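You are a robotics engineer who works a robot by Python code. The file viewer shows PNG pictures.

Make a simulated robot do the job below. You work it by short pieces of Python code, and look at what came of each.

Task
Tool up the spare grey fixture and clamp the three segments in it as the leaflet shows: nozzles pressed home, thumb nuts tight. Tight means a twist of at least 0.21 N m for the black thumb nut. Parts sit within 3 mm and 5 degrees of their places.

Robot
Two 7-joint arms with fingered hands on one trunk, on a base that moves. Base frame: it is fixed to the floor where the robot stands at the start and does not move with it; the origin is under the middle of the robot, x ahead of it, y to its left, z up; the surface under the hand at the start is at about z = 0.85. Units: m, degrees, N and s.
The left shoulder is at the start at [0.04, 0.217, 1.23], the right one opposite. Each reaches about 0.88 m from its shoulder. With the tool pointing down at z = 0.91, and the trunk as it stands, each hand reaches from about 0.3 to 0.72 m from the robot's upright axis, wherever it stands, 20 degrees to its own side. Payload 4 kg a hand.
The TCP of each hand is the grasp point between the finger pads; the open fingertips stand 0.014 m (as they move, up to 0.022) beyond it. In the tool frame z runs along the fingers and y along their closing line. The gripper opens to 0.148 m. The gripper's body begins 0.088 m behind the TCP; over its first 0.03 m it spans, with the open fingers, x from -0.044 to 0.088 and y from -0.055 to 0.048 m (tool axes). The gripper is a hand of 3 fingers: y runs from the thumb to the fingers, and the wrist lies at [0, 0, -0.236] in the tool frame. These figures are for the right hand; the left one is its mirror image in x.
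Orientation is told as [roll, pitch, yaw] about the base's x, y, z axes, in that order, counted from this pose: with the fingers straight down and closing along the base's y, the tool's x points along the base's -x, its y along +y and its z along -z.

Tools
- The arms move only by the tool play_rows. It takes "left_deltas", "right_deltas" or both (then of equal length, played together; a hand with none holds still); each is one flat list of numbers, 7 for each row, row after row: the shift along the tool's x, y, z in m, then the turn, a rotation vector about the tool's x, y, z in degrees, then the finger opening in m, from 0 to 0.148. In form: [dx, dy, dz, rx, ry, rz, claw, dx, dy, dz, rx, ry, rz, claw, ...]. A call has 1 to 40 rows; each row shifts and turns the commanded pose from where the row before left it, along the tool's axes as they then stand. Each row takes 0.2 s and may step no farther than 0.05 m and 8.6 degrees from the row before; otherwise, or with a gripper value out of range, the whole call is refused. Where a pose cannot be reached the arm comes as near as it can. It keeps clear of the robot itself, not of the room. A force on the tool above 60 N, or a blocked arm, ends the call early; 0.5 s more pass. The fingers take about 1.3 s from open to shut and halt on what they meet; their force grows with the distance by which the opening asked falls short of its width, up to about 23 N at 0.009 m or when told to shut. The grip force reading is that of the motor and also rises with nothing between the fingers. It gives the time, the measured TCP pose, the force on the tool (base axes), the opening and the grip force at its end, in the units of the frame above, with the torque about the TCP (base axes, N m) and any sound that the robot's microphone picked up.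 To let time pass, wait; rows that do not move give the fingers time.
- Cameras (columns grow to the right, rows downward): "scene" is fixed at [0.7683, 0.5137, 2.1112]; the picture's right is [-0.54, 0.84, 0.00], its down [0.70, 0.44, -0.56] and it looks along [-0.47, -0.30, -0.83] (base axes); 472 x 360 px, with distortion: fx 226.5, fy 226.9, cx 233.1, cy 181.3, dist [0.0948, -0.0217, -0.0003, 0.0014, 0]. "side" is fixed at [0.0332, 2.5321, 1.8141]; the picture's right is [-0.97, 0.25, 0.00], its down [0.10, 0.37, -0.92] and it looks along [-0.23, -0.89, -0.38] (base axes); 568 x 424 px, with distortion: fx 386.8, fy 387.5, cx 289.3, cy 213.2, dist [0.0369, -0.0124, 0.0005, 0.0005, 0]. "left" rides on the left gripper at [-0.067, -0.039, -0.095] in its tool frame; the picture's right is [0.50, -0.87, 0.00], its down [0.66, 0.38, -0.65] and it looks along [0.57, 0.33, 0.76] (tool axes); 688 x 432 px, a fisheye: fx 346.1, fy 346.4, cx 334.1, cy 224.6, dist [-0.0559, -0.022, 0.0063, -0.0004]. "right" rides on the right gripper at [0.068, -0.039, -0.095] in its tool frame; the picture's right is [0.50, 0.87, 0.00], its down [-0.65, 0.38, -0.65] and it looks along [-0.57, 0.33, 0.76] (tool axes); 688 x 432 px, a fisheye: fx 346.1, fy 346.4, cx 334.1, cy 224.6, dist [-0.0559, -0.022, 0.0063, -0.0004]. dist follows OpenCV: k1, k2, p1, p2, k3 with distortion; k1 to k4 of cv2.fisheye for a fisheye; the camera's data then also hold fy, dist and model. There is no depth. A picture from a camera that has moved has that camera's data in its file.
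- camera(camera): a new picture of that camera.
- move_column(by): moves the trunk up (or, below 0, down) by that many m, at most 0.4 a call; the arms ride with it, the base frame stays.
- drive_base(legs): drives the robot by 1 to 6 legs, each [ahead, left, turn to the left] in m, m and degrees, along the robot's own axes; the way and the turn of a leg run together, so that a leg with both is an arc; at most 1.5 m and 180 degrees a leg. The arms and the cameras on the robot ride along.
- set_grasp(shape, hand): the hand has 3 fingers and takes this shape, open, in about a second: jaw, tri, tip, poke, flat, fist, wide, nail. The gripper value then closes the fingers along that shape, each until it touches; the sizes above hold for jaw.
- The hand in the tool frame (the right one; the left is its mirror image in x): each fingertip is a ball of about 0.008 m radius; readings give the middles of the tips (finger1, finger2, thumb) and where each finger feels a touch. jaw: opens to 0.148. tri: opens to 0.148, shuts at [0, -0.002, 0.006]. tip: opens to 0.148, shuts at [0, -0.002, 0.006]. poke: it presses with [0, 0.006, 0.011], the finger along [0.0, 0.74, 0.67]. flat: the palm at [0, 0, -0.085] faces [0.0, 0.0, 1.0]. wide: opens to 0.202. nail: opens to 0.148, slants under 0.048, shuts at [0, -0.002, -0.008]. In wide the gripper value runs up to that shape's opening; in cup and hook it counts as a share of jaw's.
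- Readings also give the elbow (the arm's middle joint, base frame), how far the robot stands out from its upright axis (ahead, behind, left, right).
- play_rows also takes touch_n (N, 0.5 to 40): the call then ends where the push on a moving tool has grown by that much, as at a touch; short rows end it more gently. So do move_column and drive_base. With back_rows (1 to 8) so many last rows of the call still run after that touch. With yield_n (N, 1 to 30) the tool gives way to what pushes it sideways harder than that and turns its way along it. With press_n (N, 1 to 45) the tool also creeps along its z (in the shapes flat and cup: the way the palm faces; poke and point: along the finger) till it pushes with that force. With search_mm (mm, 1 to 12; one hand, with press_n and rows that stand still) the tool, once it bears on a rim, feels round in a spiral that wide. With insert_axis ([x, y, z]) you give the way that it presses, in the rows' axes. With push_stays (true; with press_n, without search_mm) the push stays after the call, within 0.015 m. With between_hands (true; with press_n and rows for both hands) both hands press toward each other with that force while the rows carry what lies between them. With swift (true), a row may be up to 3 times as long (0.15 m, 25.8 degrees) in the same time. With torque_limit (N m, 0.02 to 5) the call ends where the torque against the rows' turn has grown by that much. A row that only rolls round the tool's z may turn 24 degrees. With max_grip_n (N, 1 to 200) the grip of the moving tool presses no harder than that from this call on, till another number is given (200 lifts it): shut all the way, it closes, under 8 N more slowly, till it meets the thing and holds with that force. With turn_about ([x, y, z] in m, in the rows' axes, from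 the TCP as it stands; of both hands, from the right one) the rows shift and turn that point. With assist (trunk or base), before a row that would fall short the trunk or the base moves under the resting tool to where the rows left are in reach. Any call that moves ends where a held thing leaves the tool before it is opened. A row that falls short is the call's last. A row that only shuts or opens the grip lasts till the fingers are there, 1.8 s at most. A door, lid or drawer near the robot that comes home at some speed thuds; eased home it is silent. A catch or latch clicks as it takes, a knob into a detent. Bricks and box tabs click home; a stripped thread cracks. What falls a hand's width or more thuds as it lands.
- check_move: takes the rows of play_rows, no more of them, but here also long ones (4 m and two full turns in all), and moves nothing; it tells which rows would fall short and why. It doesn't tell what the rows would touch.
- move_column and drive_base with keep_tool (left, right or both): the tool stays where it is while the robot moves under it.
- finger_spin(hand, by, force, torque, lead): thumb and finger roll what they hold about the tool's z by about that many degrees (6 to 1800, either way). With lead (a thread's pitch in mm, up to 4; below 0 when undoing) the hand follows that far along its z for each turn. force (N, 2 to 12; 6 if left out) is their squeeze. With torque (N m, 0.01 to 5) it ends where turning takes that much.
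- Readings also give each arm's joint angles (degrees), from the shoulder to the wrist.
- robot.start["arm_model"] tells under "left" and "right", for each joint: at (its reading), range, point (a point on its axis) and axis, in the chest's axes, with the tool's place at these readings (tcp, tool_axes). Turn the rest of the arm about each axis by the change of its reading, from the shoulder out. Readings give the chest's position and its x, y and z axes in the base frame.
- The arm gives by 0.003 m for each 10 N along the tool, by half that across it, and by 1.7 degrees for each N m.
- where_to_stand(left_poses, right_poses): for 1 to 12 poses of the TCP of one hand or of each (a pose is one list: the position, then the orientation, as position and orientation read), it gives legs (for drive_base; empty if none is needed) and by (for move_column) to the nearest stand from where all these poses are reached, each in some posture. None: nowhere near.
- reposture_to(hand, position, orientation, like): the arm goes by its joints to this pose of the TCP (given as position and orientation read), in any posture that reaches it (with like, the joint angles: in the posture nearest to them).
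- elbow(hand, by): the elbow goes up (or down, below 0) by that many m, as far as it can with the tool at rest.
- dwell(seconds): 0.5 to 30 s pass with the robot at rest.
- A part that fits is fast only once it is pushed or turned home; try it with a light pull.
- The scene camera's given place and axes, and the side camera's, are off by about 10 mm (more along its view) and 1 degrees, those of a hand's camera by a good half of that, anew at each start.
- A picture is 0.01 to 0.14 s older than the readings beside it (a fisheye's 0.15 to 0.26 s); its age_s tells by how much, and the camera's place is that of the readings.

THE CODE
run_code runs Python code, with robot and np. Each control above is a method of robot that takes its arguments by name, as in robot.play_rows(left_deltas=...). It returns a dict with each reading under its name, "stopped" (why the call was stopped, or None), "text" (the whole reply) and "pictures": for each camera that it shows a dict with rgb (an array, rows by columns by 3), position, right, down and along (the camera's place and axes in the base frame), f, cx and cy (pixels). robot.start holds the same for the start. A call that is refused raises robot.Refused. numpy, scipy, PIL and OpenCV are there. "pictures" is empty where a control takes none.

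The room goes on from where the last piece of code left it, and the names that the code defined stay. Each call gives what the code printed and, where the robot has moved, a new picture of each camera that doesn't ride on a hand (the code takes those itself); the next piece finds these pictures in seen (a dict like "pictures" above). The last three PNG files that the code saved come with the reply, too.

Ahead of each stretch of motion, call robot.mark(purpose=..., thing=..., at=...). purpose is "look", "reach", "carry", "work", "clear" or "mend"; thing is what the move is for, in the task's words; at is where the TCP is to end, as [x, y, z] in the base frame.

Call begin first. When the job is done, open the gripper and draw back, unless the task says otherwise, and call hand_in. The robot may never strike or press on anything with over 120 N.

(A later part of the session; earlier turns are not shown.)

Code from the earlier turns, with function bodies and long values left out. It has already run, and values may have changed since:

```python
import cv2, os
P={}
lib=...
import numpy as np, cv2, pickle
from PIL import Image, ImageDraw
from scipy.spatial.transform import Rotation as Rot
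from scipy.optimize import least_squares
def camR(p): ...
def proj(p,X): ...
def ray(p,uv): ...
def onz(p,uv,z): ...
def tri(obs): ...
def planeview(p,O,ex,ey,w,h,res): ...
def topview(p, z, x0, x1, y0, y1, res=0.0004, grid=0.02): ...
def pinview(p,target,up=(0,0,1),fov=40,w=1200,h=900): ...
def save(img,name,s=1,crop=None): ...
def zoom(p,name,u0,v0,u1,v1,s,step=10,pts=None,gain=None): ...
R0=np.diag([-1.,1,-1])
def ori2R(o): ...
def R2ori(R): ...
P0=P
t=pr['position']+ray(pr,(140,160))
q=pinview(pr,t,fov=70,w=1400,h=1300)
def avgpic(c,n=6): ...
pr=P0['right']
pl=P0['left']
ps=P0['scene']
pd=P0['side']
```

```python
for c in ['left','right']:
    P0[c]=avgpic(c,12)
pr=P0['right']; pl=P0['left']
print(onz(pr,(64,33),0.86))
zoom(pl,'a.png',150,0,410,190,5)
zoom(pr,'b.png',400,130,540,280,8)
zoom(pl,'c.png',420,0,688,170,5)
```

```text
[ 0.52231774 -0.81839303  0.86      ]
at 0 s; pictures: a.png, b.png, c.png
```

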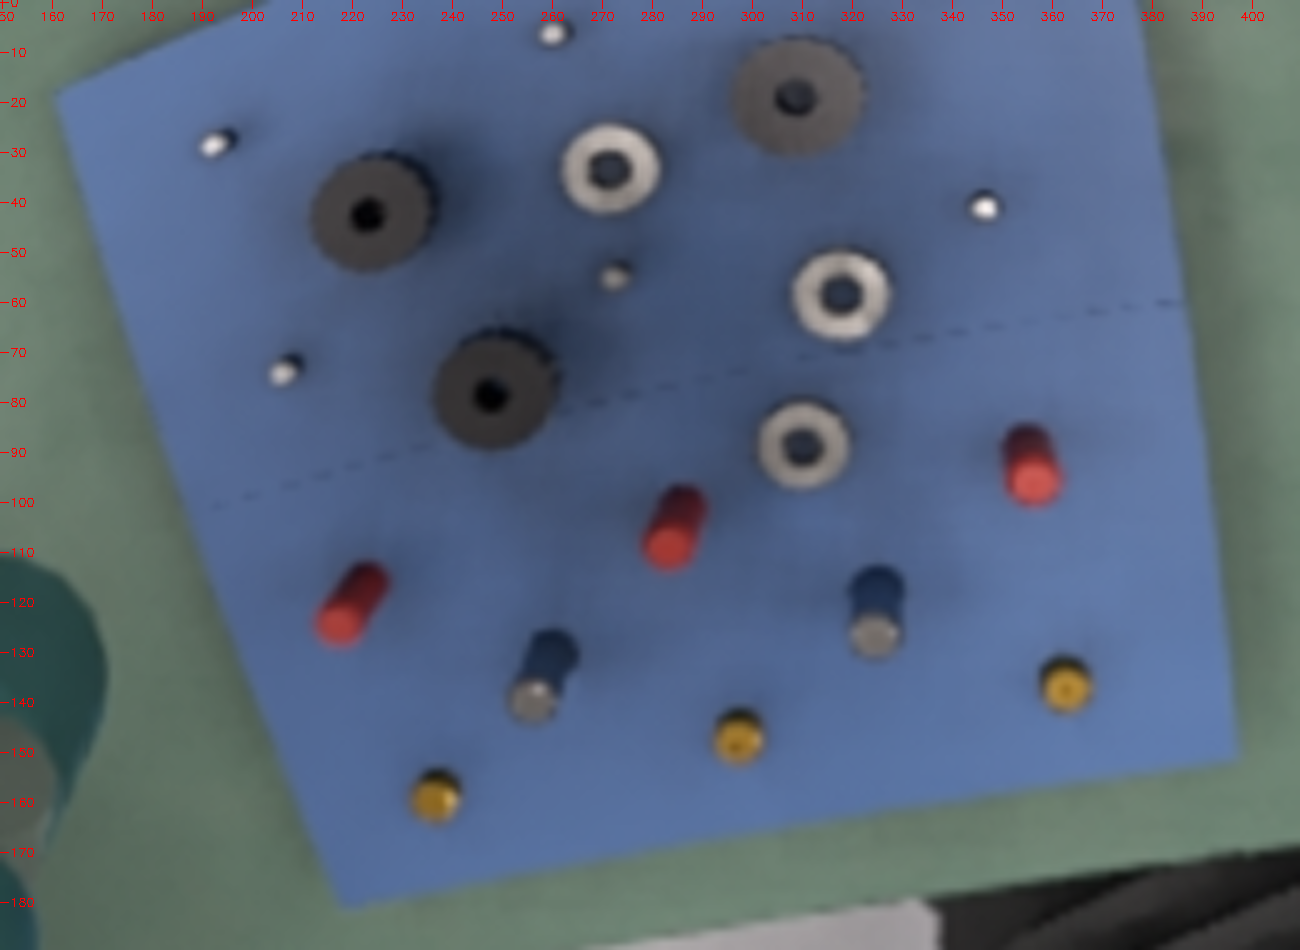

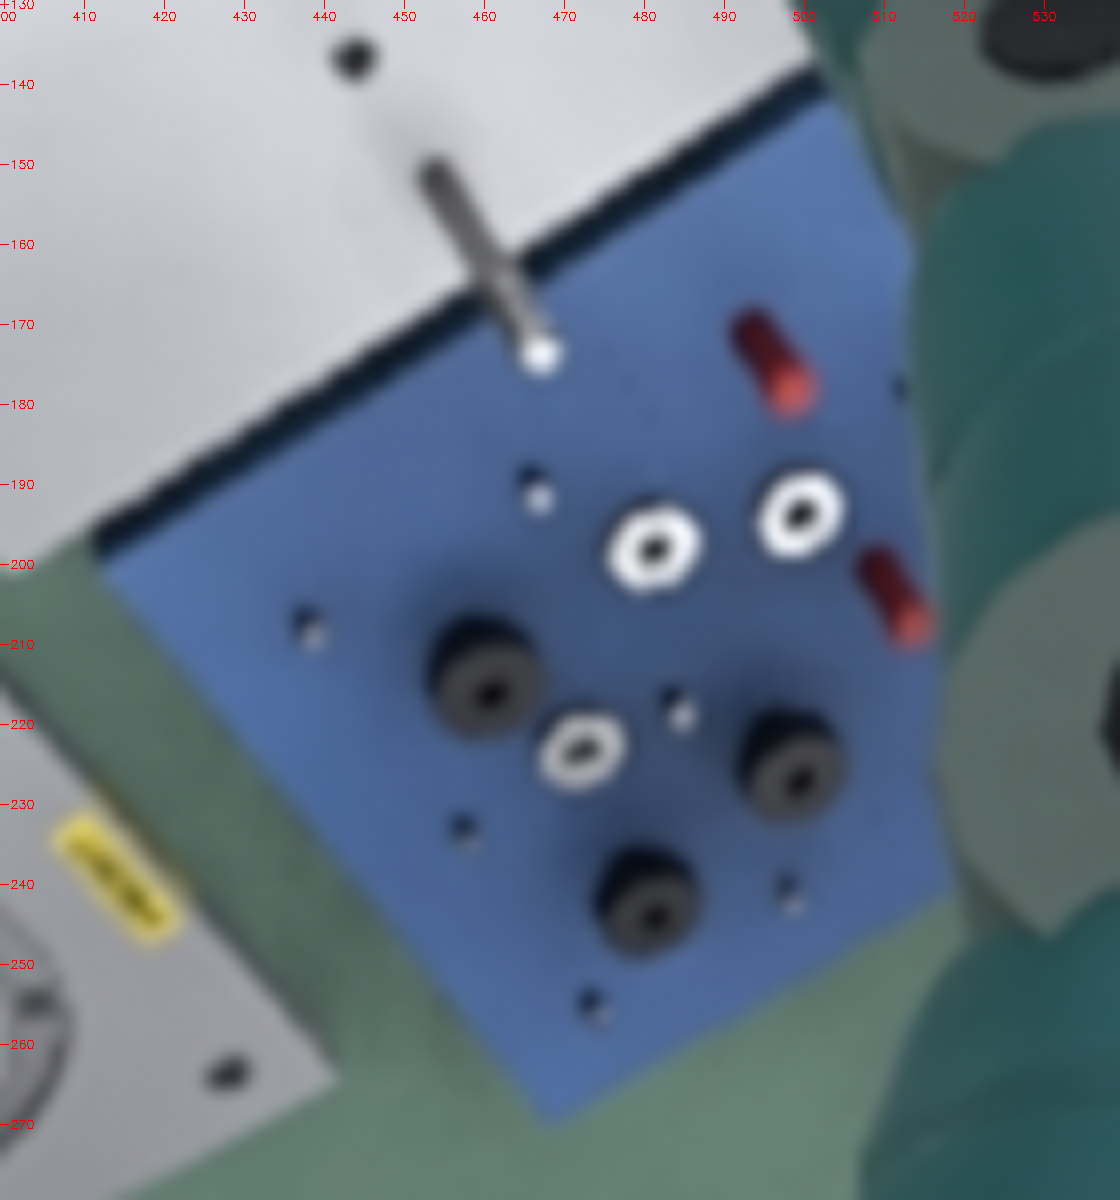

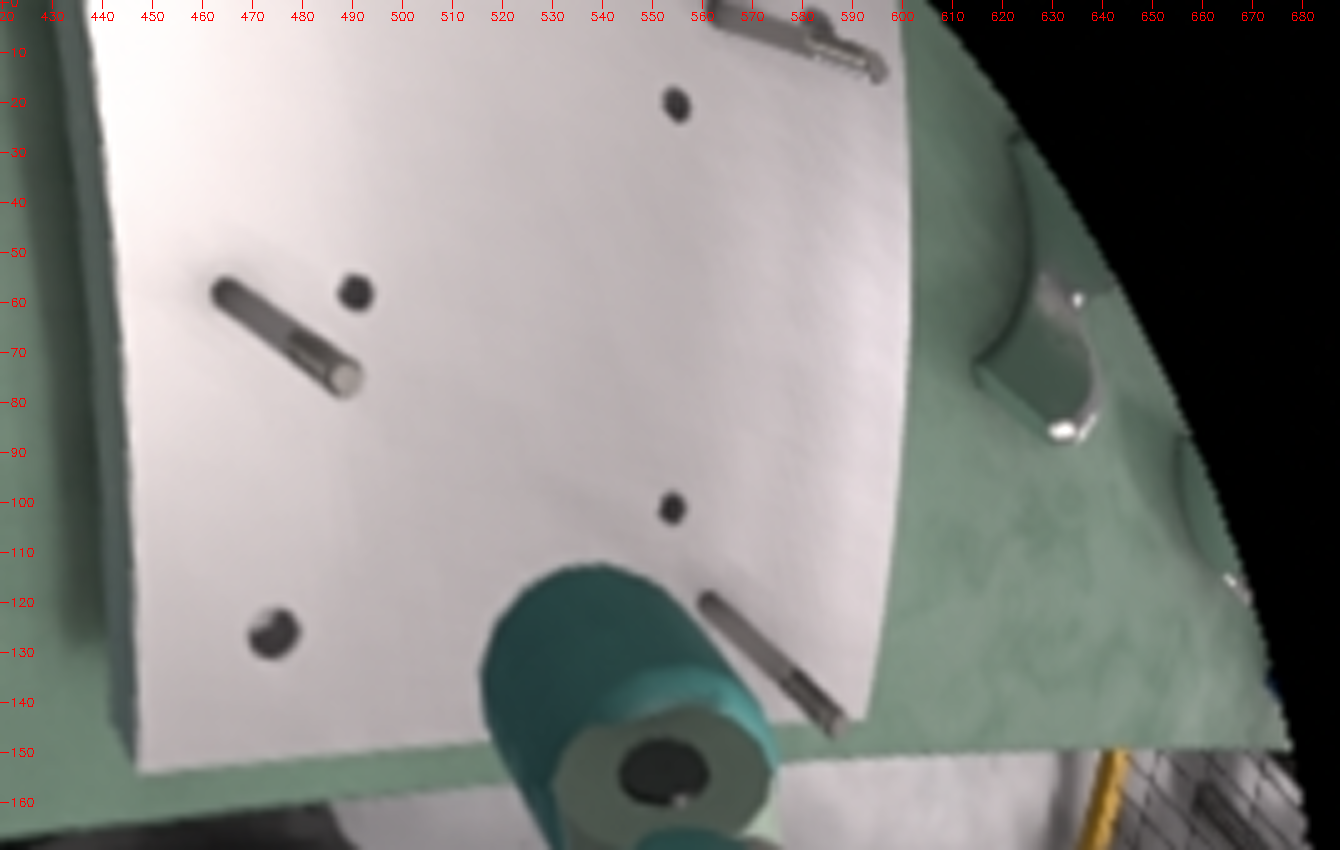

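```python
pairs={'wA':((271.3,33.3),(472.2,223.2)),'wB':((317.8,58.5),(481.3,198)),'wC':((310,88.8),(499.5,193.7)),
'N1':((223,42.5),(481.3,244)),'N2':((247.7,78.5),(499.3,227)),'N3':((308.7,18.8),(460.8,216)),
'r2':((283,109),(513.3,207.2)),'r3':((356.3,95.5),(498.3,178.3)),
'h1':((490.7,58),(443.8,136.7)),'h2':((555,20.4),(377.8,111)),'h3':((554,101),(440,68)),
's1b':((464.5,58),(453.7,151)),'s1t':((488.3,75),(467,173.6)),'trayc':((160.5,18),(468.5,271))}
for k,(a,b) in pairs.items():
    X,e=tri([(pl,a),(pr,b)]); print(k,X.round(4),e)
zoom(pr,'a.png',290,180,450,310,8)
zoom(pr,'b.png',290,0,520,200,6)
```

```text
wA [0.5142 0.0183 0.8881] [array([ 0.7, -8.1]), array([ 4.6, -1. ])]
wB [ 0.4642 -0.0064  0.8867] [array([ 1., -8.]), array([ 4.7, -0.8])]
wC [0.4385 0.0184 0.887 ] [array([ 1. , -7.6]), array([ 4.4, -0.3])]
N1 [0.5355 0.0604 0.903 ] [array([ 0.6, -7.9]), array([ 4.2, -0.8])]
N2 [0.4867 0.0621 0.903 ] [array([ 0.9, -7.6]), array([ 4.1, -0.3])]
N3 [ 0.5081 -0.0227  0.8984] [array([ 0.8, -8.7]), array([ 5. , -1.3])]
r2 [0.4384 0.0495 0.9057] [array([ 1.1, -7.7]), array([ 4.3, -0. ])]
r3 [ 0.4129 -0.0219  0.9032] [array([ 1.2, -8. ]), array([ 4.8, -0.4])]
h1 [ 0.402  -0.1644  0.9269] [array([ 1.4, -9. ]), array([ 6.7, -1.8])]
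h2 [ 0.4192 -0.2619  0.926 ] [array([ 1.4, -8.1]), array([ 7.5, -3.3])]
h3 [ 0.3269 -0.2279  0.9247] [array([ 1.5, -7.8]), array([ 7.2, -1.6])]
s1b [ 0.4117 -0.1375  0.9267] [array([ 1.4, -9.1]), array([ 6.3, -1.5])]
s1t [ 0.4118 -0.1371  0.9856] [array([  1.7, -10.3]), array([ 6.7, -1.4])]
trayc [0.6092 0.1032 0.8938] [array([ 0.2, -7.2]), array([ 4. , -1.2])]
at 0 s; pictures: a.png, b.png
```

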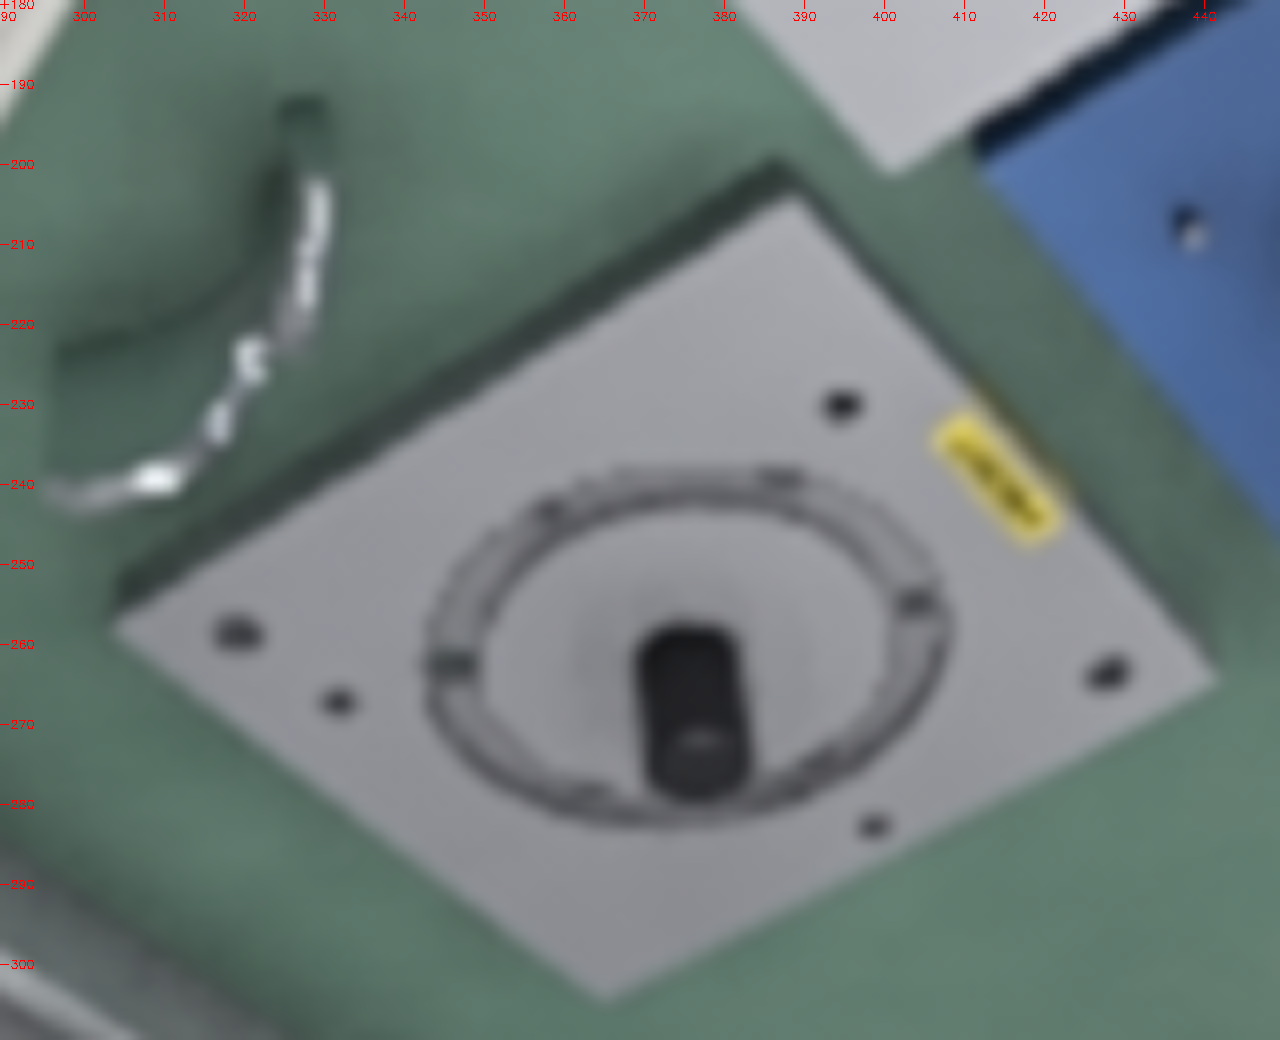

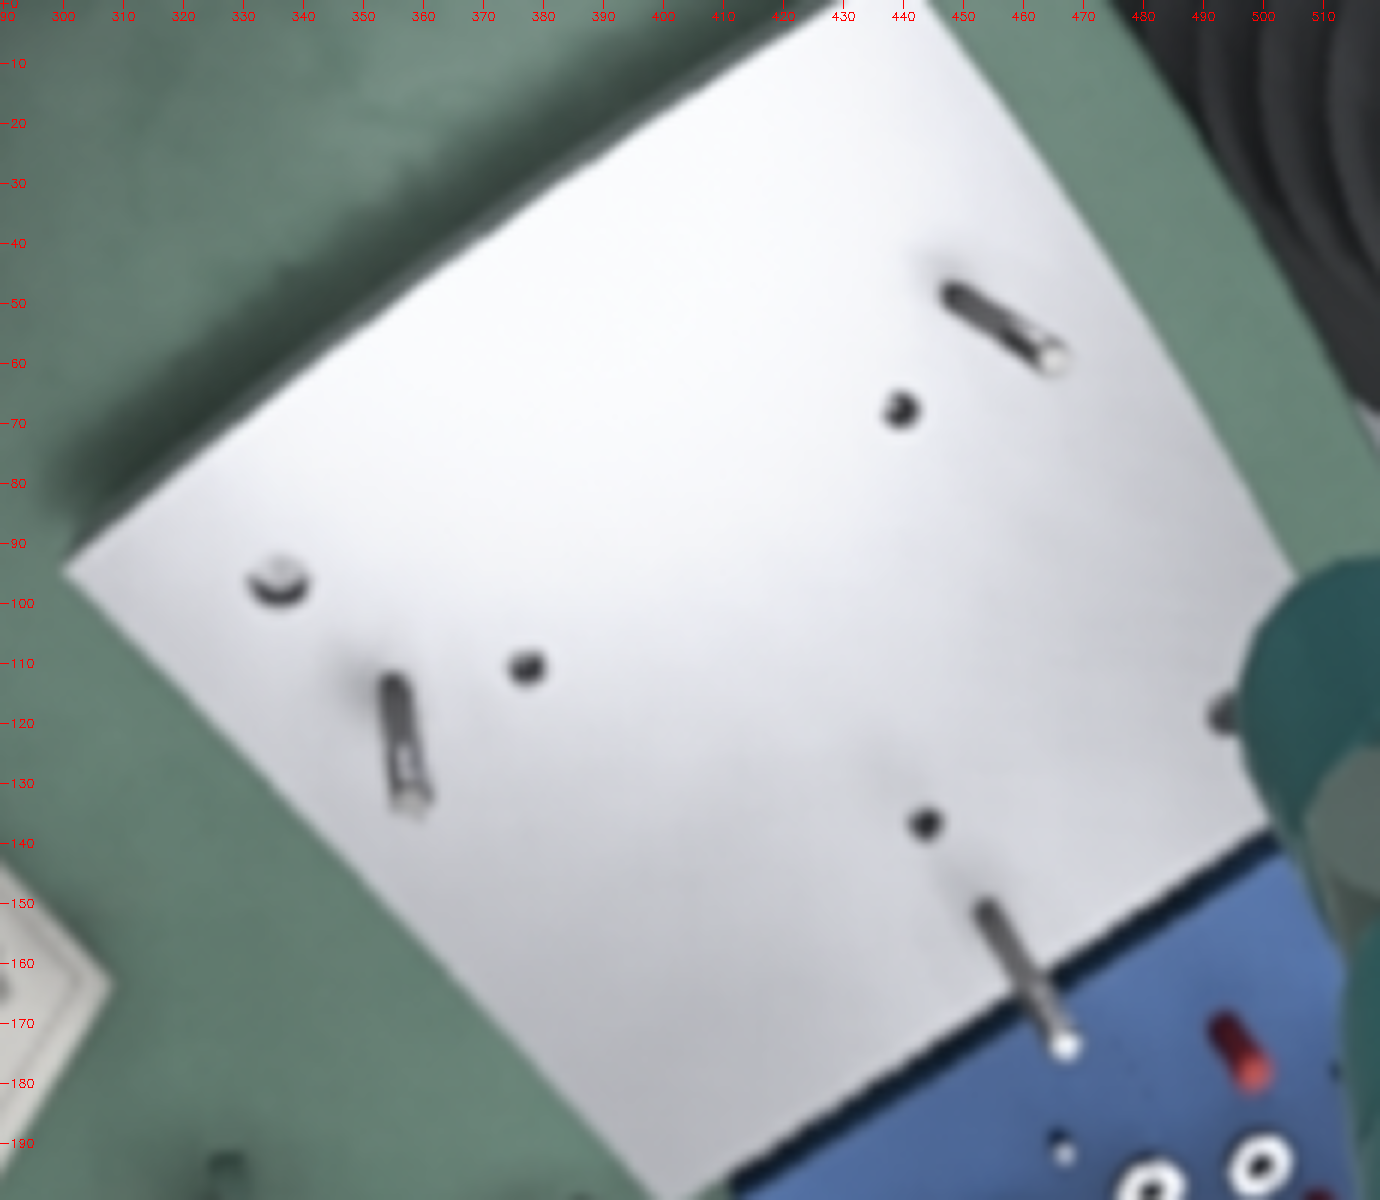

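```python
for i in range(3):
    r=robot.camera(camera='right'); print(r['text'][:900] if i==0 else '', {k:v for k,v in r['pictures']['right'].items() if k in('position','right','along')})
print(r.keys())
print([m for m in dir(robot) if not m.startswith('_')])
```

```text
taken {'position': array([ 0.3136, -0.3977,  1.3346]), 'right': array([-0.4991,  0.8666,  0.001 ]), 'along': array([ 0.5672,  0.3276, -0.7556])}
 {'position': array([ 0.3136, -0.3977,  1.3346]), 'right': array([-0.4991,  0.8666,  0.001 ]), 'along': array([ 0.5672,  0.3276, -0.7556])}
 {'position': array([ 0.3136, -0.3977,  1.3346]), 'right': array([-0.4991,  0.8666,  0.001 ]), 'along': array([ 0.5672,  0.3276, -0.7556])}
dict_keys(['stopped', 'text', 'taken', 'pictures'])
['Refused', 'start']
at 0 s; pictures: none, as the robot has not moved
```

```python
for k,o in {'TL':[(ps,(87,204)),(pr,(212,333)),(pd,(90.5,161))],'BL':[(ps,(136.5,210)),(pr,(308,163)),(pd,(118,197))],'BR':[(ps,(112,164)),(pd,(146,179))]}.items():
    print(k,tri(o))
S=robot.start
for h,p in (('left',pl),('right',pr)):
    R=ori2R(S[h+'_orientation']); T=np.array(S[h+'_position'])
    tips=T+np.array(S[h+'_fingertips'])@R.T
    print(h,proj(p,tips), R.T@(p['position']-T), (R.T@camR(p).T).T.round(4))
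    zoom(p,h+'.png',0,0,688,432,2,50,proj(p,tips))
```

```text
TL (array([ 0.69784667, -0.3529411 ,  1.12292086]), [array([0.4, 2.2]), array([-1.1, -3.9]), array([ 0.6, -1.6])])
BL (array([ 0.55977104, -0.30004955,  0.86981057]), [array([0.2, 2.7]), array([ 0.9, -7.7]), array([-0. , -2.1])])
BR (array([ 0.39343976, -0.70891586,  0.85836857]), [array([-0.5,  1.9]), array([ 1.4, -1. ])])
left [[134.21707674 115.19660312]
 [334.24572783 325.81868105]
 [536.21460051 112.50589031]] [-0.066  -0.0378 -0.0946] [[ 0.5    -0.866   0.001 ]
 [ 0.6556  0.3778 -0.6538]
 [ 0.5659  0.3276  0.7566]]
right [[539.02687648 116.79291634]
 [334.93226976 330.36985079]
 [130.63650447 116.25103127]] [ 0.0667     -0.03823867 -0.09246688] [[ 4.991e-01  8.666e-01  5.000e-04]
 [-6.551e-01  3.777e-01 -6.544e-01]
 [-5.672e-01  3.263e-01  7.562e-01]]
at 0 s; pictures: left.png, right.png
```

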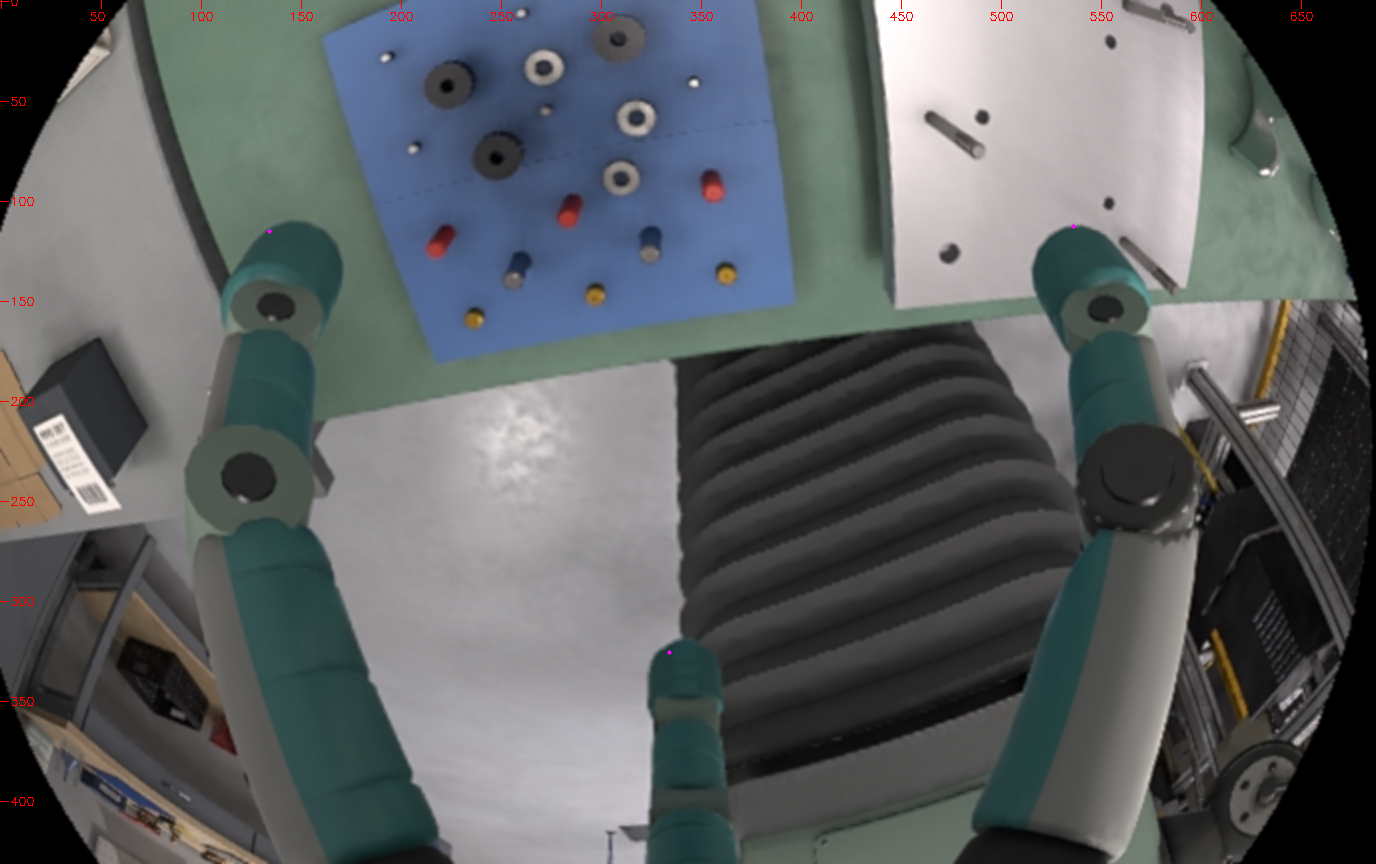

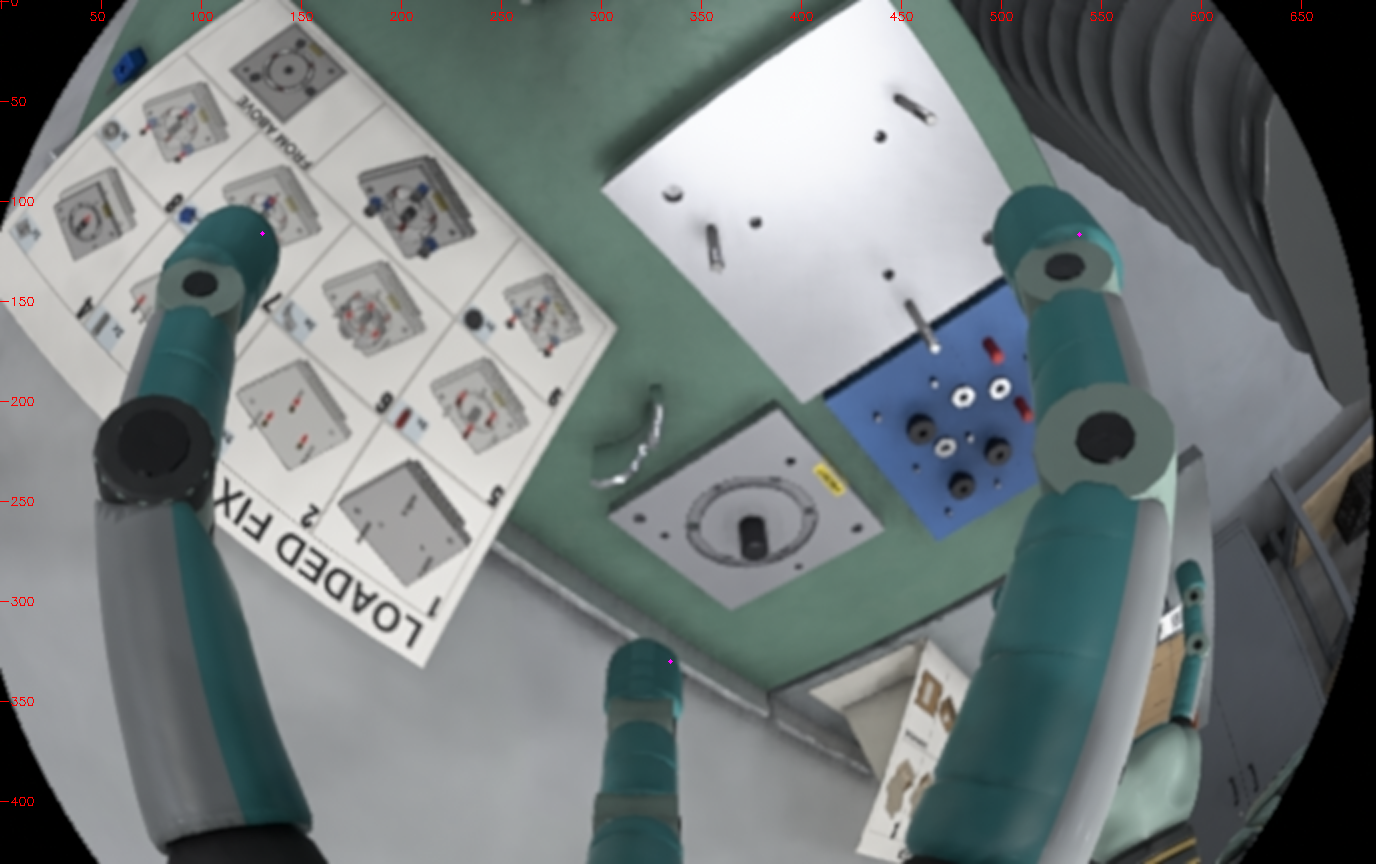

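```python
lib2=r'''
from scipy.spatial.transform import Slerp
from scipy.interpolate import CubicSpline
def yawR(y): return ori2R([0,0,y])
def pose(h): return np.array(ST[h+'_position'],float), ori2R(ST[h+'_orientation'])
def rows_from(p,R,poses,claws):
    out=[]
    for (q,Q),c in zip(poses,claws):
        out+=list(R.T@(np.array(q)-p))+list(np.degrees(Rot.from_matrix(R.T@Q).as_rotvec()))+[float(c)]
        p,R=np.array(q,float),Q
    return [float(round(x,6)) for x in out]
def chk(h,poses):
    p,R=pose(h)
    return robot.check_move(**{h+'_deltas':rows_from(p,R,poses,[0.05]*len(poses))})['text']
def fk(h,q):
    m=robot.start['arm_model'][h]
    T=np.eye(4); pts=[]
    for i in range(7):
        a=np.array(m['axis'][i]); a=a/np.linalg.norm(a); pt=np.array(m['point'][i])
        pts.append(T[:3,:3]@pt+T[:3,3])
        Ri=Rot.from_rotvec(a*np.radians(q[i]-m['at'][i])).as_matrix()
        Ti=np.eye(4); Ti[:3,:3]=Ri; Ti[:3,3]=pt-Ri@pt
        T=T@Ti
    p=T[:3,:3]@np.array(m['tcp'])+T[:3,3]; R=T[:3,:3]@np.array(m['tool_axes']).T
    C=np.array(ST['chest axes']).T; c=np.array(ST['chest position'])
    return C@p+c, C@R, np.array(pts)@C.T+c
def ik(h,p,R,q0,w=0.0005):
    rg=np.array(robot.start['arm_model'][h]['range'])
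    q0=np.clip(q0,rg[:,0]+0.01,rg[:,1]-0.01)
    def f(q):
        a,A,_=fk(h,q)
        return np.r_[(a-p)*10,Rot.from_matrix(A@R.T).as_rotvec(),w*np.radians(q-q0)]
    s=least_squares(f,q0,bounds=(rg[:,0],rg[:,1]))
    return s.x,np.linalg.norm(s.fun[:6])
'''
open('lib2.py','w').write(lib2); exec(lib2)
ST={k:v for k,v in robot.start.items() if k not in('pictures','arm_model')}
tg={'noz1':(0.36,0.0,0.88),'noz3':(0.41,0.14,0.88),'nut':(0.535,0.06,0.885),'dw1':(0.33,-0.11,0.93),'dw2':(0.43,-0.32,0.93),'st3':(0.285,-0.22,0.95),'st3hi':(0.285,-0.22,1.03),'plate':(0.69,-0.08,0.89),'seg1':(0.65,-0.22,0.88)}
for h in ('left','right'):
  for y in (-20,-140,100) :
    for k,v in tg.items():
        t=chk(h,[(np.array(v)+[0,0,0.1],yawR(y)),(np.array(v),yawR(y))])
        print(h,y,k,t[:230].replace('\n',' | '))
```

```text
w bent (base frame): [[0.356, 0.204, 0.874], [0.38, 0.064, 0.874], [0.489, 0.156, 0.874]]
left 100 nut every row is in reach | left fingertips at the last pose, as now bent (base frame): [[0.481, 0.124, 0.879], [0.505, -0.016, 0.879], [0.614, 0.076, 0.879]]
left 100 dw1 every row is in reach | left fingertips at the last pose, as now bent (base frame): [[0.276, -0.046, 0.924], [0.3, -0.186, 0.924], [0.409, -0.094, 0.924]]
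left 100 dw2 left hand would fall short: row 1, 2 (row 1: joint 2 at its end (1 is at the shoulder); short by 0.1 m and 31.0 degrees; no clear posture reaches the last pose from here; it does with the base 0.0 m ahead and -0.1 to the left; it 
left 100 st3 every row is in reach | left fingertips at the last pose, as now bent (base frame): [[0.231, -0.156, 0.944], [0.255, -0.296, 0.944], [0.364, -0.204, 0.944]]
left 100 st3hi every row is in reach | left fingertips at the last pose, as now bent (base frame): [[0.231, -0.156, 1.024], [0.255, -0.296, 1.024], [0.364, -0.204, 1.024]]
left 100 plate left hand would fall short: row 1, 2 (row 1: the arm is stretched; short by 0.08 m and 27.0 degrees; no clear posture reaches the last pose from here; it does with the base 0.2 m ahead and 0.0 to the left; with assist the robot lo
left 100 seg1 left hand would fall short: row 1, 2 (row 1: joint 2 at its end (1 is at the shoulder); short by 0.126 m and 38.0 degrees; no clear posture reaches the last pose from here; it does with the base 0.141 m ahead and -0.141 to the lef
right -20 noz1 right hand would fall short: row 1, 2 (row 1: joint 1, 2 at its end (1 is at the shoulder); short by 0.148 m and 6.0 degrees; the last pose is in reach with the trunk moved by 0.05 m; with assist the robot looks for a place from w
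right -20 noz3 right hand would fall short: row 1, 2 (row 1: joint 1, 2 at its end (1 is at the shoulder); short by 0.295 m and 10.0 degrees; another posture of the arm reaches the last pose; with assist the robot looks for a place from which th
right -20 nut right hand would fall short: row 1, 2 (row 1: joint 1, 2 at its end (1 is at the shoulder); short by 0.248 m and 9.0 degrees; the last pose is in reach with the trunk moved by 0.05 m; with assist the robot looks for a place from w
right -20 dw1 right hand would fall short: row 1, 2 (row 1: joint 2, 7 at its end (1 is at the shoulder); short by 0.054 m and 4.0 degrees; another posture of the arm reaches the last pose; with assist the robot looks for a place from which the
right -20 dw2 every row is in reach | right fingertips at the last pose, as now bent (base frame): [[0.377, -0.256, 0.924], [0.51, -0.305, 0.924], [0.401, -0.396, 0.924]]
right -20 st3 right hand would fall short: row 1, 2 (row 1: joint 4 at its end (1 is at the shoulder); short by 0.029 m and 2.0 degrees; the last pose is in reach with the trunk moved by 0.1 m; with assist the robot looks for a place from which
right -20 st3hi right hand would fall short: row 2 (row 2: joint 4 at its end (1 is at the shoulder); short by 0.071 m and 0.0 degrees; the last pose is in reach with the trunk moved by -0.1 m; with assist the robot looks for a place from which t
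right -20 plate right hand would fall short: row 1, 2 (row 1: joint 1, 2 at its end (1 is at the shoulder); short by 0.225 m and 9.0 degrees; no clear posture reaches the last pose from here; it does with the base 0.1 m ahead and 0.0 to the left;
right -20 seg1 right hand would fall short: row 1, 2 (row 1: joint 1, 2 at its end (1 is at the shoulder); short by 0.109 m and 5.0 degrees; another posture of the arm reaches the last pose; with assist the robot looks for a place from which the
right -140 noz1 right hand would fall short: row 1, 2 (row 1: joint 2, 7 at its end (1 is at the shoulder); short by 0.281 m and 88.0 degrees; the last pose is in reach with the trunk moved by 0.05 m; with assist the robot looks for a place from 
right -140 noz3 right hand would fall short: row 1, 2 (row 1: joint 2, 7 at its end (1 is at the shoulder); short by 0.376 m and 93.0 degrees; another posture of the arm reaches the last pose; with assist the robot looks for a place from which th
right -140 nut right hand would fall short: row 1, 2 (row 1: joint 2, 7 at its end (1 is at the shoulder); short by 0.32 m and 87.0 degrees; the last pose is in reach with the trunk moved by 0.05 m; with assist the robot looks for a place from w
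right -140 dw1 right hand would fall short: row 1, 2 (row 1: joint 2, 7 at its end (1 is at the shoulder); short by 0.194 m and 81.0 degrees; another posture of the arm reaches the last pose; with assist the robot looks for a place from which th
right -140 dw2 right hand would fall short: row 1, 2 (row 1: joint 2, 7 at its end (1 is at the shoulder); short by 0.101 m and 64.0 degrees; another posture of the arm reaches the last pose; with assist the robot looks for a place from which th
right -140 st3 right hand would fall short: row 1, 2 (row 1: joint 2, 7 at its end (1 is at the shoulder); short by 0.137 m and 74.0 degrees; the last pose is in reach with the trunk moved by 0.1 m; with assist the robot looks for a place from w
right -140 st3hi right hand would fall short: row 1, 2 (row 1: joint 2, 7 at its end (1 is at the shoulder); short by 0.102 m and 70.0 degrees; the last pose is in reach with the trunk moved by -0.1 m; with assist the robot looks for a place from 
right -140 plate right hand would fall short: row 1, 2 (row 1: joint 1, 7 at its end (1 is at the shoulder); short by 0.248 m and 71.0 degrees; no clear posture reaches the last pose from here; it does with the base 0.1 m ahead and 0.0 to the left
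right -140 seg1 right hand would fall short: row 1, 2 (row 1: joint 2, 7 at its end (1 is at the shoulder); short by 0.189 m and 66.0 degrees; another posture of the arm reaches the last pose; with assist the robot looks for a place from which th
right 100 noz1 right hand would fall short: row 1, 2 (row 1: joint 1, 2 at its end (1 is at the shoulder); short by 0.15 m and 33.0 degrees; the last pose is in reach with the trunk moved by 0.05 m; with assist the robot looks for a place from w
right 100 noz3 right hand would fall short: row 1, 2 (row 1: joint 1, 2 at its end (1 is at the shoulder); short by 0.295 m and 52.0 degrees; another posture of the arm reaches the last pose; with assist the robot looks for a place from which th
right 100 nut right hand would fall short: row 1, 2 (row 1: joint 1, 2 at its end (1 is at the shoulder); short by 0.248 m and 48.0 degrees; the last pose is in reach with the trunk moved by 0.05 m; with assist the robot looks for a place from 
right 100 dw1 right hand would fall short: row 1, 2 (row 1: joint 1, 2 at its end (1 is at the shoulder); short by 0.019 m and 6.0 degrees; another posture of the arm reaches the last pose; with assist the robot looks for a place from which the
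right 100 dw2 every row is in reach | right fingertips at the last pose, as now bent (base frame): [[0.401, -0.396, 0.924], [0.377, -0.256, 0.924], [0.51, -0.305, 0.924]]
right 100 st3 right hand would fall short: row 1, 2 (row 1: joint 4 at its end (1 is at the shoulder); short by 0.03 m and 11.0 degrees; the last pose is in reach with the trunk moved by 0.1 m; with assist the robot looks for a place from which
right 100 st3hi right hand would fall short: row 2 (row 2: joint 4 at its end (1 is at the shoulder); short by 0.071 m and 0.0 degrees; the last pose is in reach with the trunk moved by -0.1 m; with assist the robot looks for a place from which t
right 100 plate right hand would fall short: row 1, 2 (row 1: joint 1, 2 at its end (1 is at the shoulder); short by 0.224 m and 46.0 degrees; no clear posture reaches the last pose from here; it does with the base 0.1 m ahead and 0.0 to the left
right 100 seg1 right hand would fall short: row 1, 2 (row 1: joint 1, 2 at its end (1 is at the shoulder); short by 0.108 m and 27.0 degrees; another posture of the arm reaches the last pose; with assist the robot looks for a place from which th
at 0 s; pictures: scene, side
```

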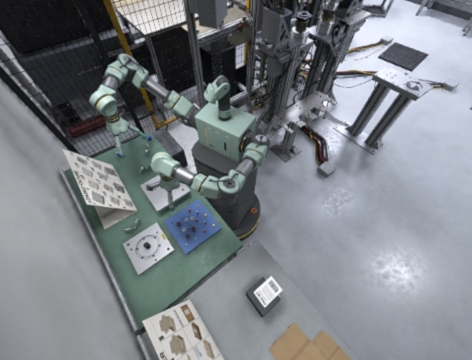

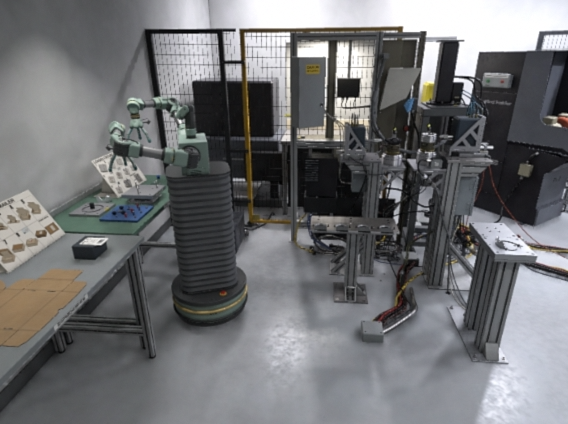

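```python
def Rz(a): return Rot.from_euler('z',a,degrees=True).as_matrix()
def margin(h,p,R,dz=0):
    # best joint margin over swivel (joints 1-6)
    rg=np.array(robot.start['arm_model'][h]['range'])
    p=np.array(p)-[0,0,dz]
    s=1 if h=='left' else -1
    best=(-99,None)
    for q0 in ([100,15,-82,92,-118,124,-49],[70,40,-50,92,-100,124,0],[120,30,-100,80,-118,110,0]):
        q0=np.array(q0,float)
        if h=='right': q0=q0*MIR
        def f(q):
            a,A,_=fk(h,q)
            m=np.minimum(q-rg[:,0],rg[:,1]-q)[:6]
            return np.r_[(a-p)*100,(A[:,2]-R[:,2])*20,0.3*np.exp(-m/10),1e-4*q[6]]
        r=least_squares(f,q0,max_nfev=60)
        a,A,pts=fk(h,r.x); m=np.minimum(r.x-rg[:,0],rg[:,1]-r.x)[:6].min()
        if np.linalg.norm(a-p)>0.002: m=-np.linalg.norm(a-p)*1000
        if m>best[0]: best=(m,r.x)
        if m>12: break
    return best
# find mirror signs
ql=np.array(ST['left_joint angles'])
import itertools
a,A,pts=fk('left',ql); M=np.diag([1,-1,1])
res=[]
for sg in itertools.product([1,-1],repeat=4):
    m=np.array([1,1,sg[0],1,sg[1],sg[2],sg[3]])
    b,B,_=fk('right',ql*m); res.append((np.linalg.norm(M@a-b),m,R2ori(B).round()))
print(sorted(res,key=lambda x:x[0])[:3])
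for q7 in (0,): print(R2ori(fk('left',np.r_[ql[:6],q7])[1]))
save(topview(ps,1.10,-0.4,0.5,-0.5,0.5,0.001,0.1),'a.png')
zoom(pd,'b.png',130,120,270,330,5)
zoom(ps,'c.png',170,70,290,250,6)
```

```text
[(np.float64(0.00034318391745297156), array([ 1,  1,  1,  1,  1,  1, -1]), array([-0., -0., 82.])), (np.float64(0.0004195172502628348), array([1, 1, 1, 1, 1, 1, 1]), array([   0.,    0., -180.])), (np.float64(0.12276842990585497), array([ 1,  1,  1,  1, -1, -1,  1]), array([-30.,  -0.,  81.]))]
[-0.11680529 -0.09306571 48.72676549]
at 0 s; pictures: a.png, b.png, c.png
```

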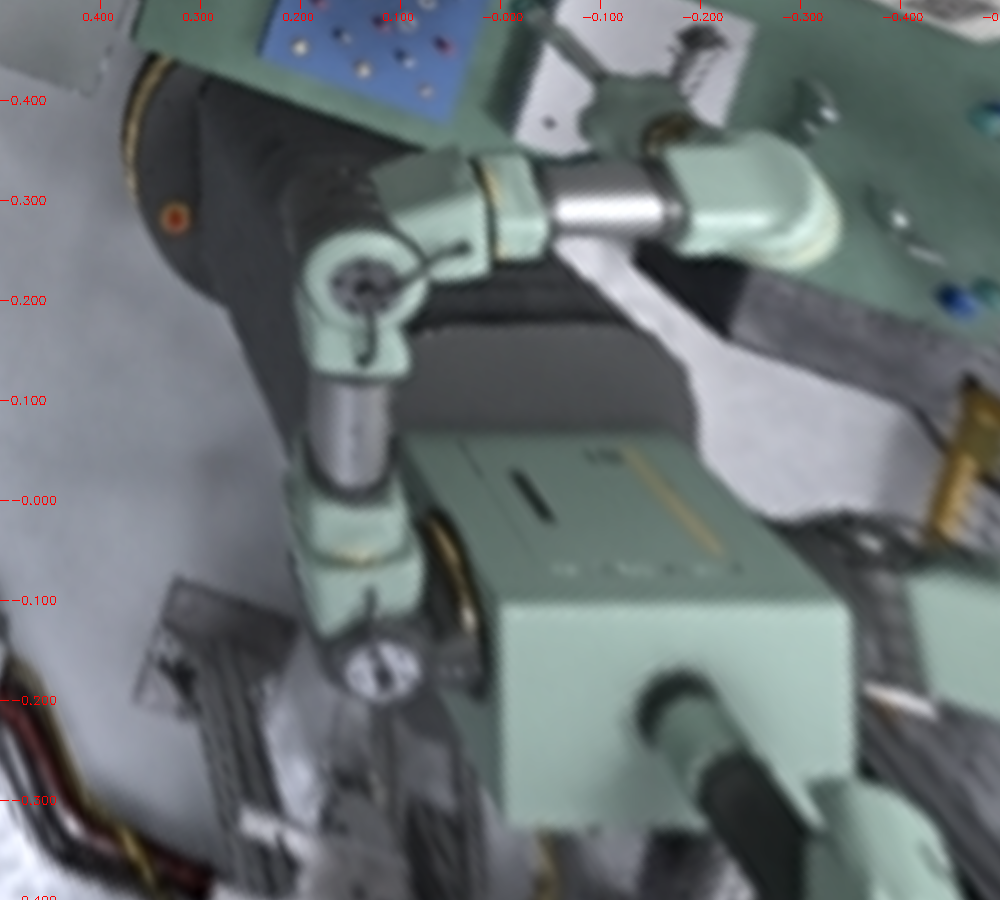

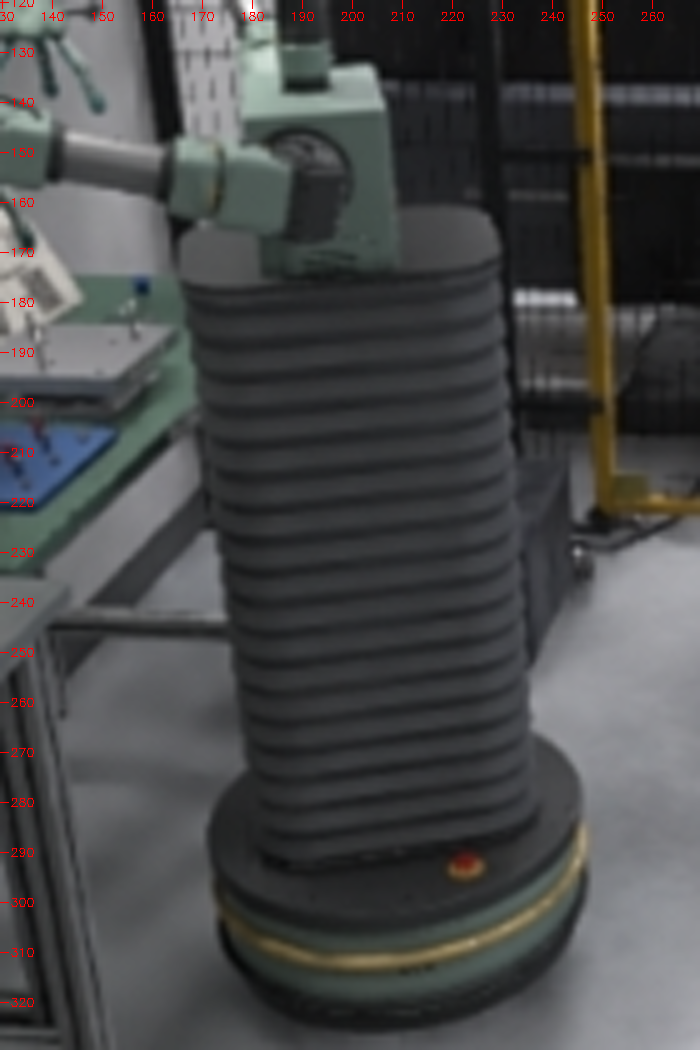

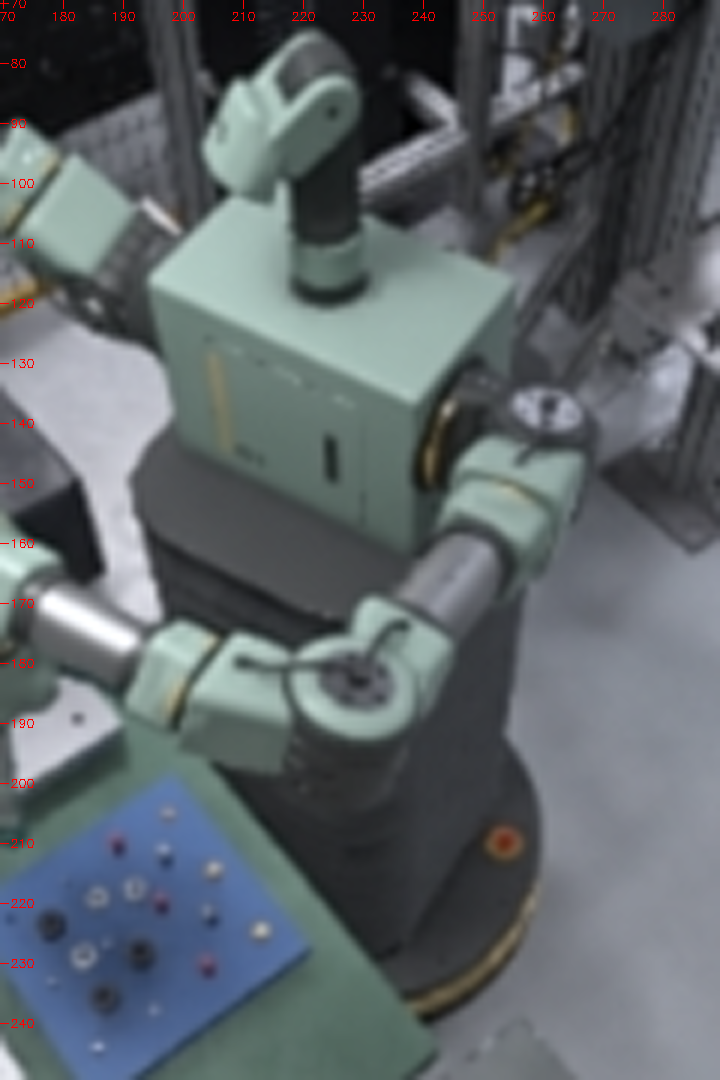

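```python
MIR=np.ones(7)
tgL={'noz1':(0.36,0.0,0.87),'noz3':(0.41,0.14,0.87),'noz3hi':(0.41,0.14,1.0),'nut':(0.535,0.06,0.88),'dw1':(0.33,-0.11,0.93),'dw1hi':(0.33,-0.11,1.02),'dw2':(0.43,-0.32,0.93),'dw2hi':(0.43,-0.32,1.02),'st3':(0.285,-0.22,0.93),'st3hi':(0.285,-0.22,1.03),'plate':(0.69,-0.08,0.88),'platehi':(0.69,-0.08,0.95),'seg1':(0.65,-0.22,0.88)}
tgR={'seg2':(0.30,-0.48,0.88),'seg3':(0.15,-0.6,0.88),'cl2':(0.29,-0.72,0.86),'cl3':(0.06,-0.68,0.86),'st1':(0.41,-0.137,0.93),'st1hi':(0.41,-0.137,1.03),'st3':(0.285,-0.22,0.93),'st3hi':(0.285,-0.22,1.03),'seg1':(0.65,-0.22,0.88)}
for hd in (-19,-27,-33):
  for dz in (0,-0.08,0.06):
    print(hd,dz,'L',{k:int(margin('left',Rz(-hd)@np.array(v),yawR(0),dz)[0]) for k,v in tgL.items()})
    print(hd,dz,'   R',{k:int(margin('right',Rz(-hd)@np.array(v),yawR(0),dz)[0]) for k,v in tgR.items()})
```

```text
-19 0 L {'noz1': 14, 'noz3': 12, 'noz3hi': 7, 'nut': 41, 'dw1': 23, 'dw1hi': 22, 'dw2': 6, 'dw2hi': 6, 'st3': 18, 'st3hi': 18, 'plate': -2, 'platehi': 18, 'seg1': -19}
-19 0    R {'seg2': 37, 'seg3': 37, 'cl2': 46, 'cl3': 50, 'st1': 35, 'st1hi': 36, 'st3': 11, 'st3hi': 10, 'seg1': -20}
-19 -0.08 L {'noz1': 10, 'noz3': 8, 'noz3hi': 10, 'nut': 39, 'dw1': 22, 'dw1hi': 25, 'dw2': 6, 'dw2hi': 5, 'st3': 18, 'st3hi': 19, 'plate': 19, 'platehi': 19, 'seg1': -14}
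-19 -0.08    R {'seg2': 34, 'seg3': 34, 'cl2': 48, 'cl3': 46, 'st1': 36, 'st1hi': 36, 'st3': 10, 'st3hi': 14, 'seg1': -16}
-19 0.06 L {'noz1': 20, 'noz3': 18, 'noz3hi': 8, 'nut': 39, 'dw1': 27, 'dw1hi': 22, 'dw2': 4, 'dw2hi': 6, 'st3': 18, 'st3hi': 18, 'plate': -8, 'platehi': 10, 'seg1': -25}
-19 0.06    R {'seg2': 38, 'seg3': 42, 'cl2': 36, 'cl3': 56, 'st1': 34, 'st1hi': 36, 'st3': 15, 'st3hi': 10, 'seg1': -26}
-27 0 L {'noz1': 8, 'noz3': 7, 'noz3hi': 2, 'nut': 36, 'dw1': 17, 'dw1hi': 16, 'dw2': 18, 'dw2hi': 18, 'st3': 25, 'st3hi': 26, 'plate': 40, 'platehi': 45, 'seg1': -5}
-27 0    R {'seg2': 41, 'seg3': 36, 'cl2': 31, 'cl3': 48, 'st1': 26, 'st1hi': 27, 'st3': 17, 'st3hi': 17, 'seg1': -33}
-27 -0.08 L {'noz1': 4, 'noz3': 2, 'noz3hi': 4, 'nut': 32, 'dw1': 16, 'dw1hi': 19, 'dw2': 18, 'dw2hi': 17, 'st3': 26, 'st3hi': 26, 'plate': 45, 'platehi': 45, 'seg1': -2}
-27 -0.08    R {'seg2': 41, 'seg3': 39, 'cl2': 40, 'cl3': 43, 'st1': 27, 'st1hi': 27, 'st3': 16, 'st3hi': 20, 'seg1': -28}
-27 0.06 L {'noz1': 14, 'noz3': 13, 'noz3hi': 3, 'nut': 37, 'dw1': 20, 'dw1hi': 16, 'dw2': 17, 'dw2hi': 18, 'st3': 25, 'st3hi': 26, 'plate': 29, 'platehi': 41, 'seg1': -11}
-27 0.06    R {'seg2': 40, 'seg3': 41, 'cl2': 10, 'cl3': 51, 'st1': 26, 'st1hi': 27, 'st3': 21, 'st3hi': 16, 'seg1': -40}
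-33 0 L {'noz1': 4, 'noz3': 3, 'noz3hi': -1, 'nut': 31, 'dw1': 12, 'dw1hi': 11, 'dw2': 26, 'dw2hi': 27, 'st3': 30, 'st3hi': 29, 'plate': 48, 'platehi': 48, 'seg1': 27}
-33 0    R {'seg2': 42, 'seg3': 42, 'cl2': -2, 'cl3': 47, 'st1': 20, 'st1hi': 20, 'st3': 22, 'st3hi': 21, 'seg1': -43}
-33 -0.08 L {'noz1': 0, 'noz3': -1, 'noz3hi': 0, 'nut': 27, 'dw1': 11, 'dw1hi': 15, 'dw2': 27, 'dw2hi': 26, 'st3': 29, 'st3hi': 32, 'plate': 48, 'platehi': 47, 'seg1': 35}
-33 -0.08    R {'seg2': 45, 'seg3': 43, 'cl2': 23, 'cl3': 41, 'st1': 20, 'st1hi': 20, 'st3': 21, 'st3hi': 25, 'seg1': -38}
-33 0.06 L {'noz1': 10, 'noz3': 10, 'noz3hi': 0, 'nut': 36, 'dw1': 16, 'dw1hi': 11, 'dw2': 25, 'dw2hi': 27, 'st3': 30, 'st3hi': 29, 'plate': 44, 'platehi': 48, 'seg1': -2}
-33 0.06    R {'seg2': 41, 'seg3': 42, 'cl2': -9, 'cl3': 49, 'st1': 19, 'st1hi': 20, 'st3': 26, 'st3hi': 21, 'seg1': -51}
at 0 s; pictures: none, as the robot has not moved
```

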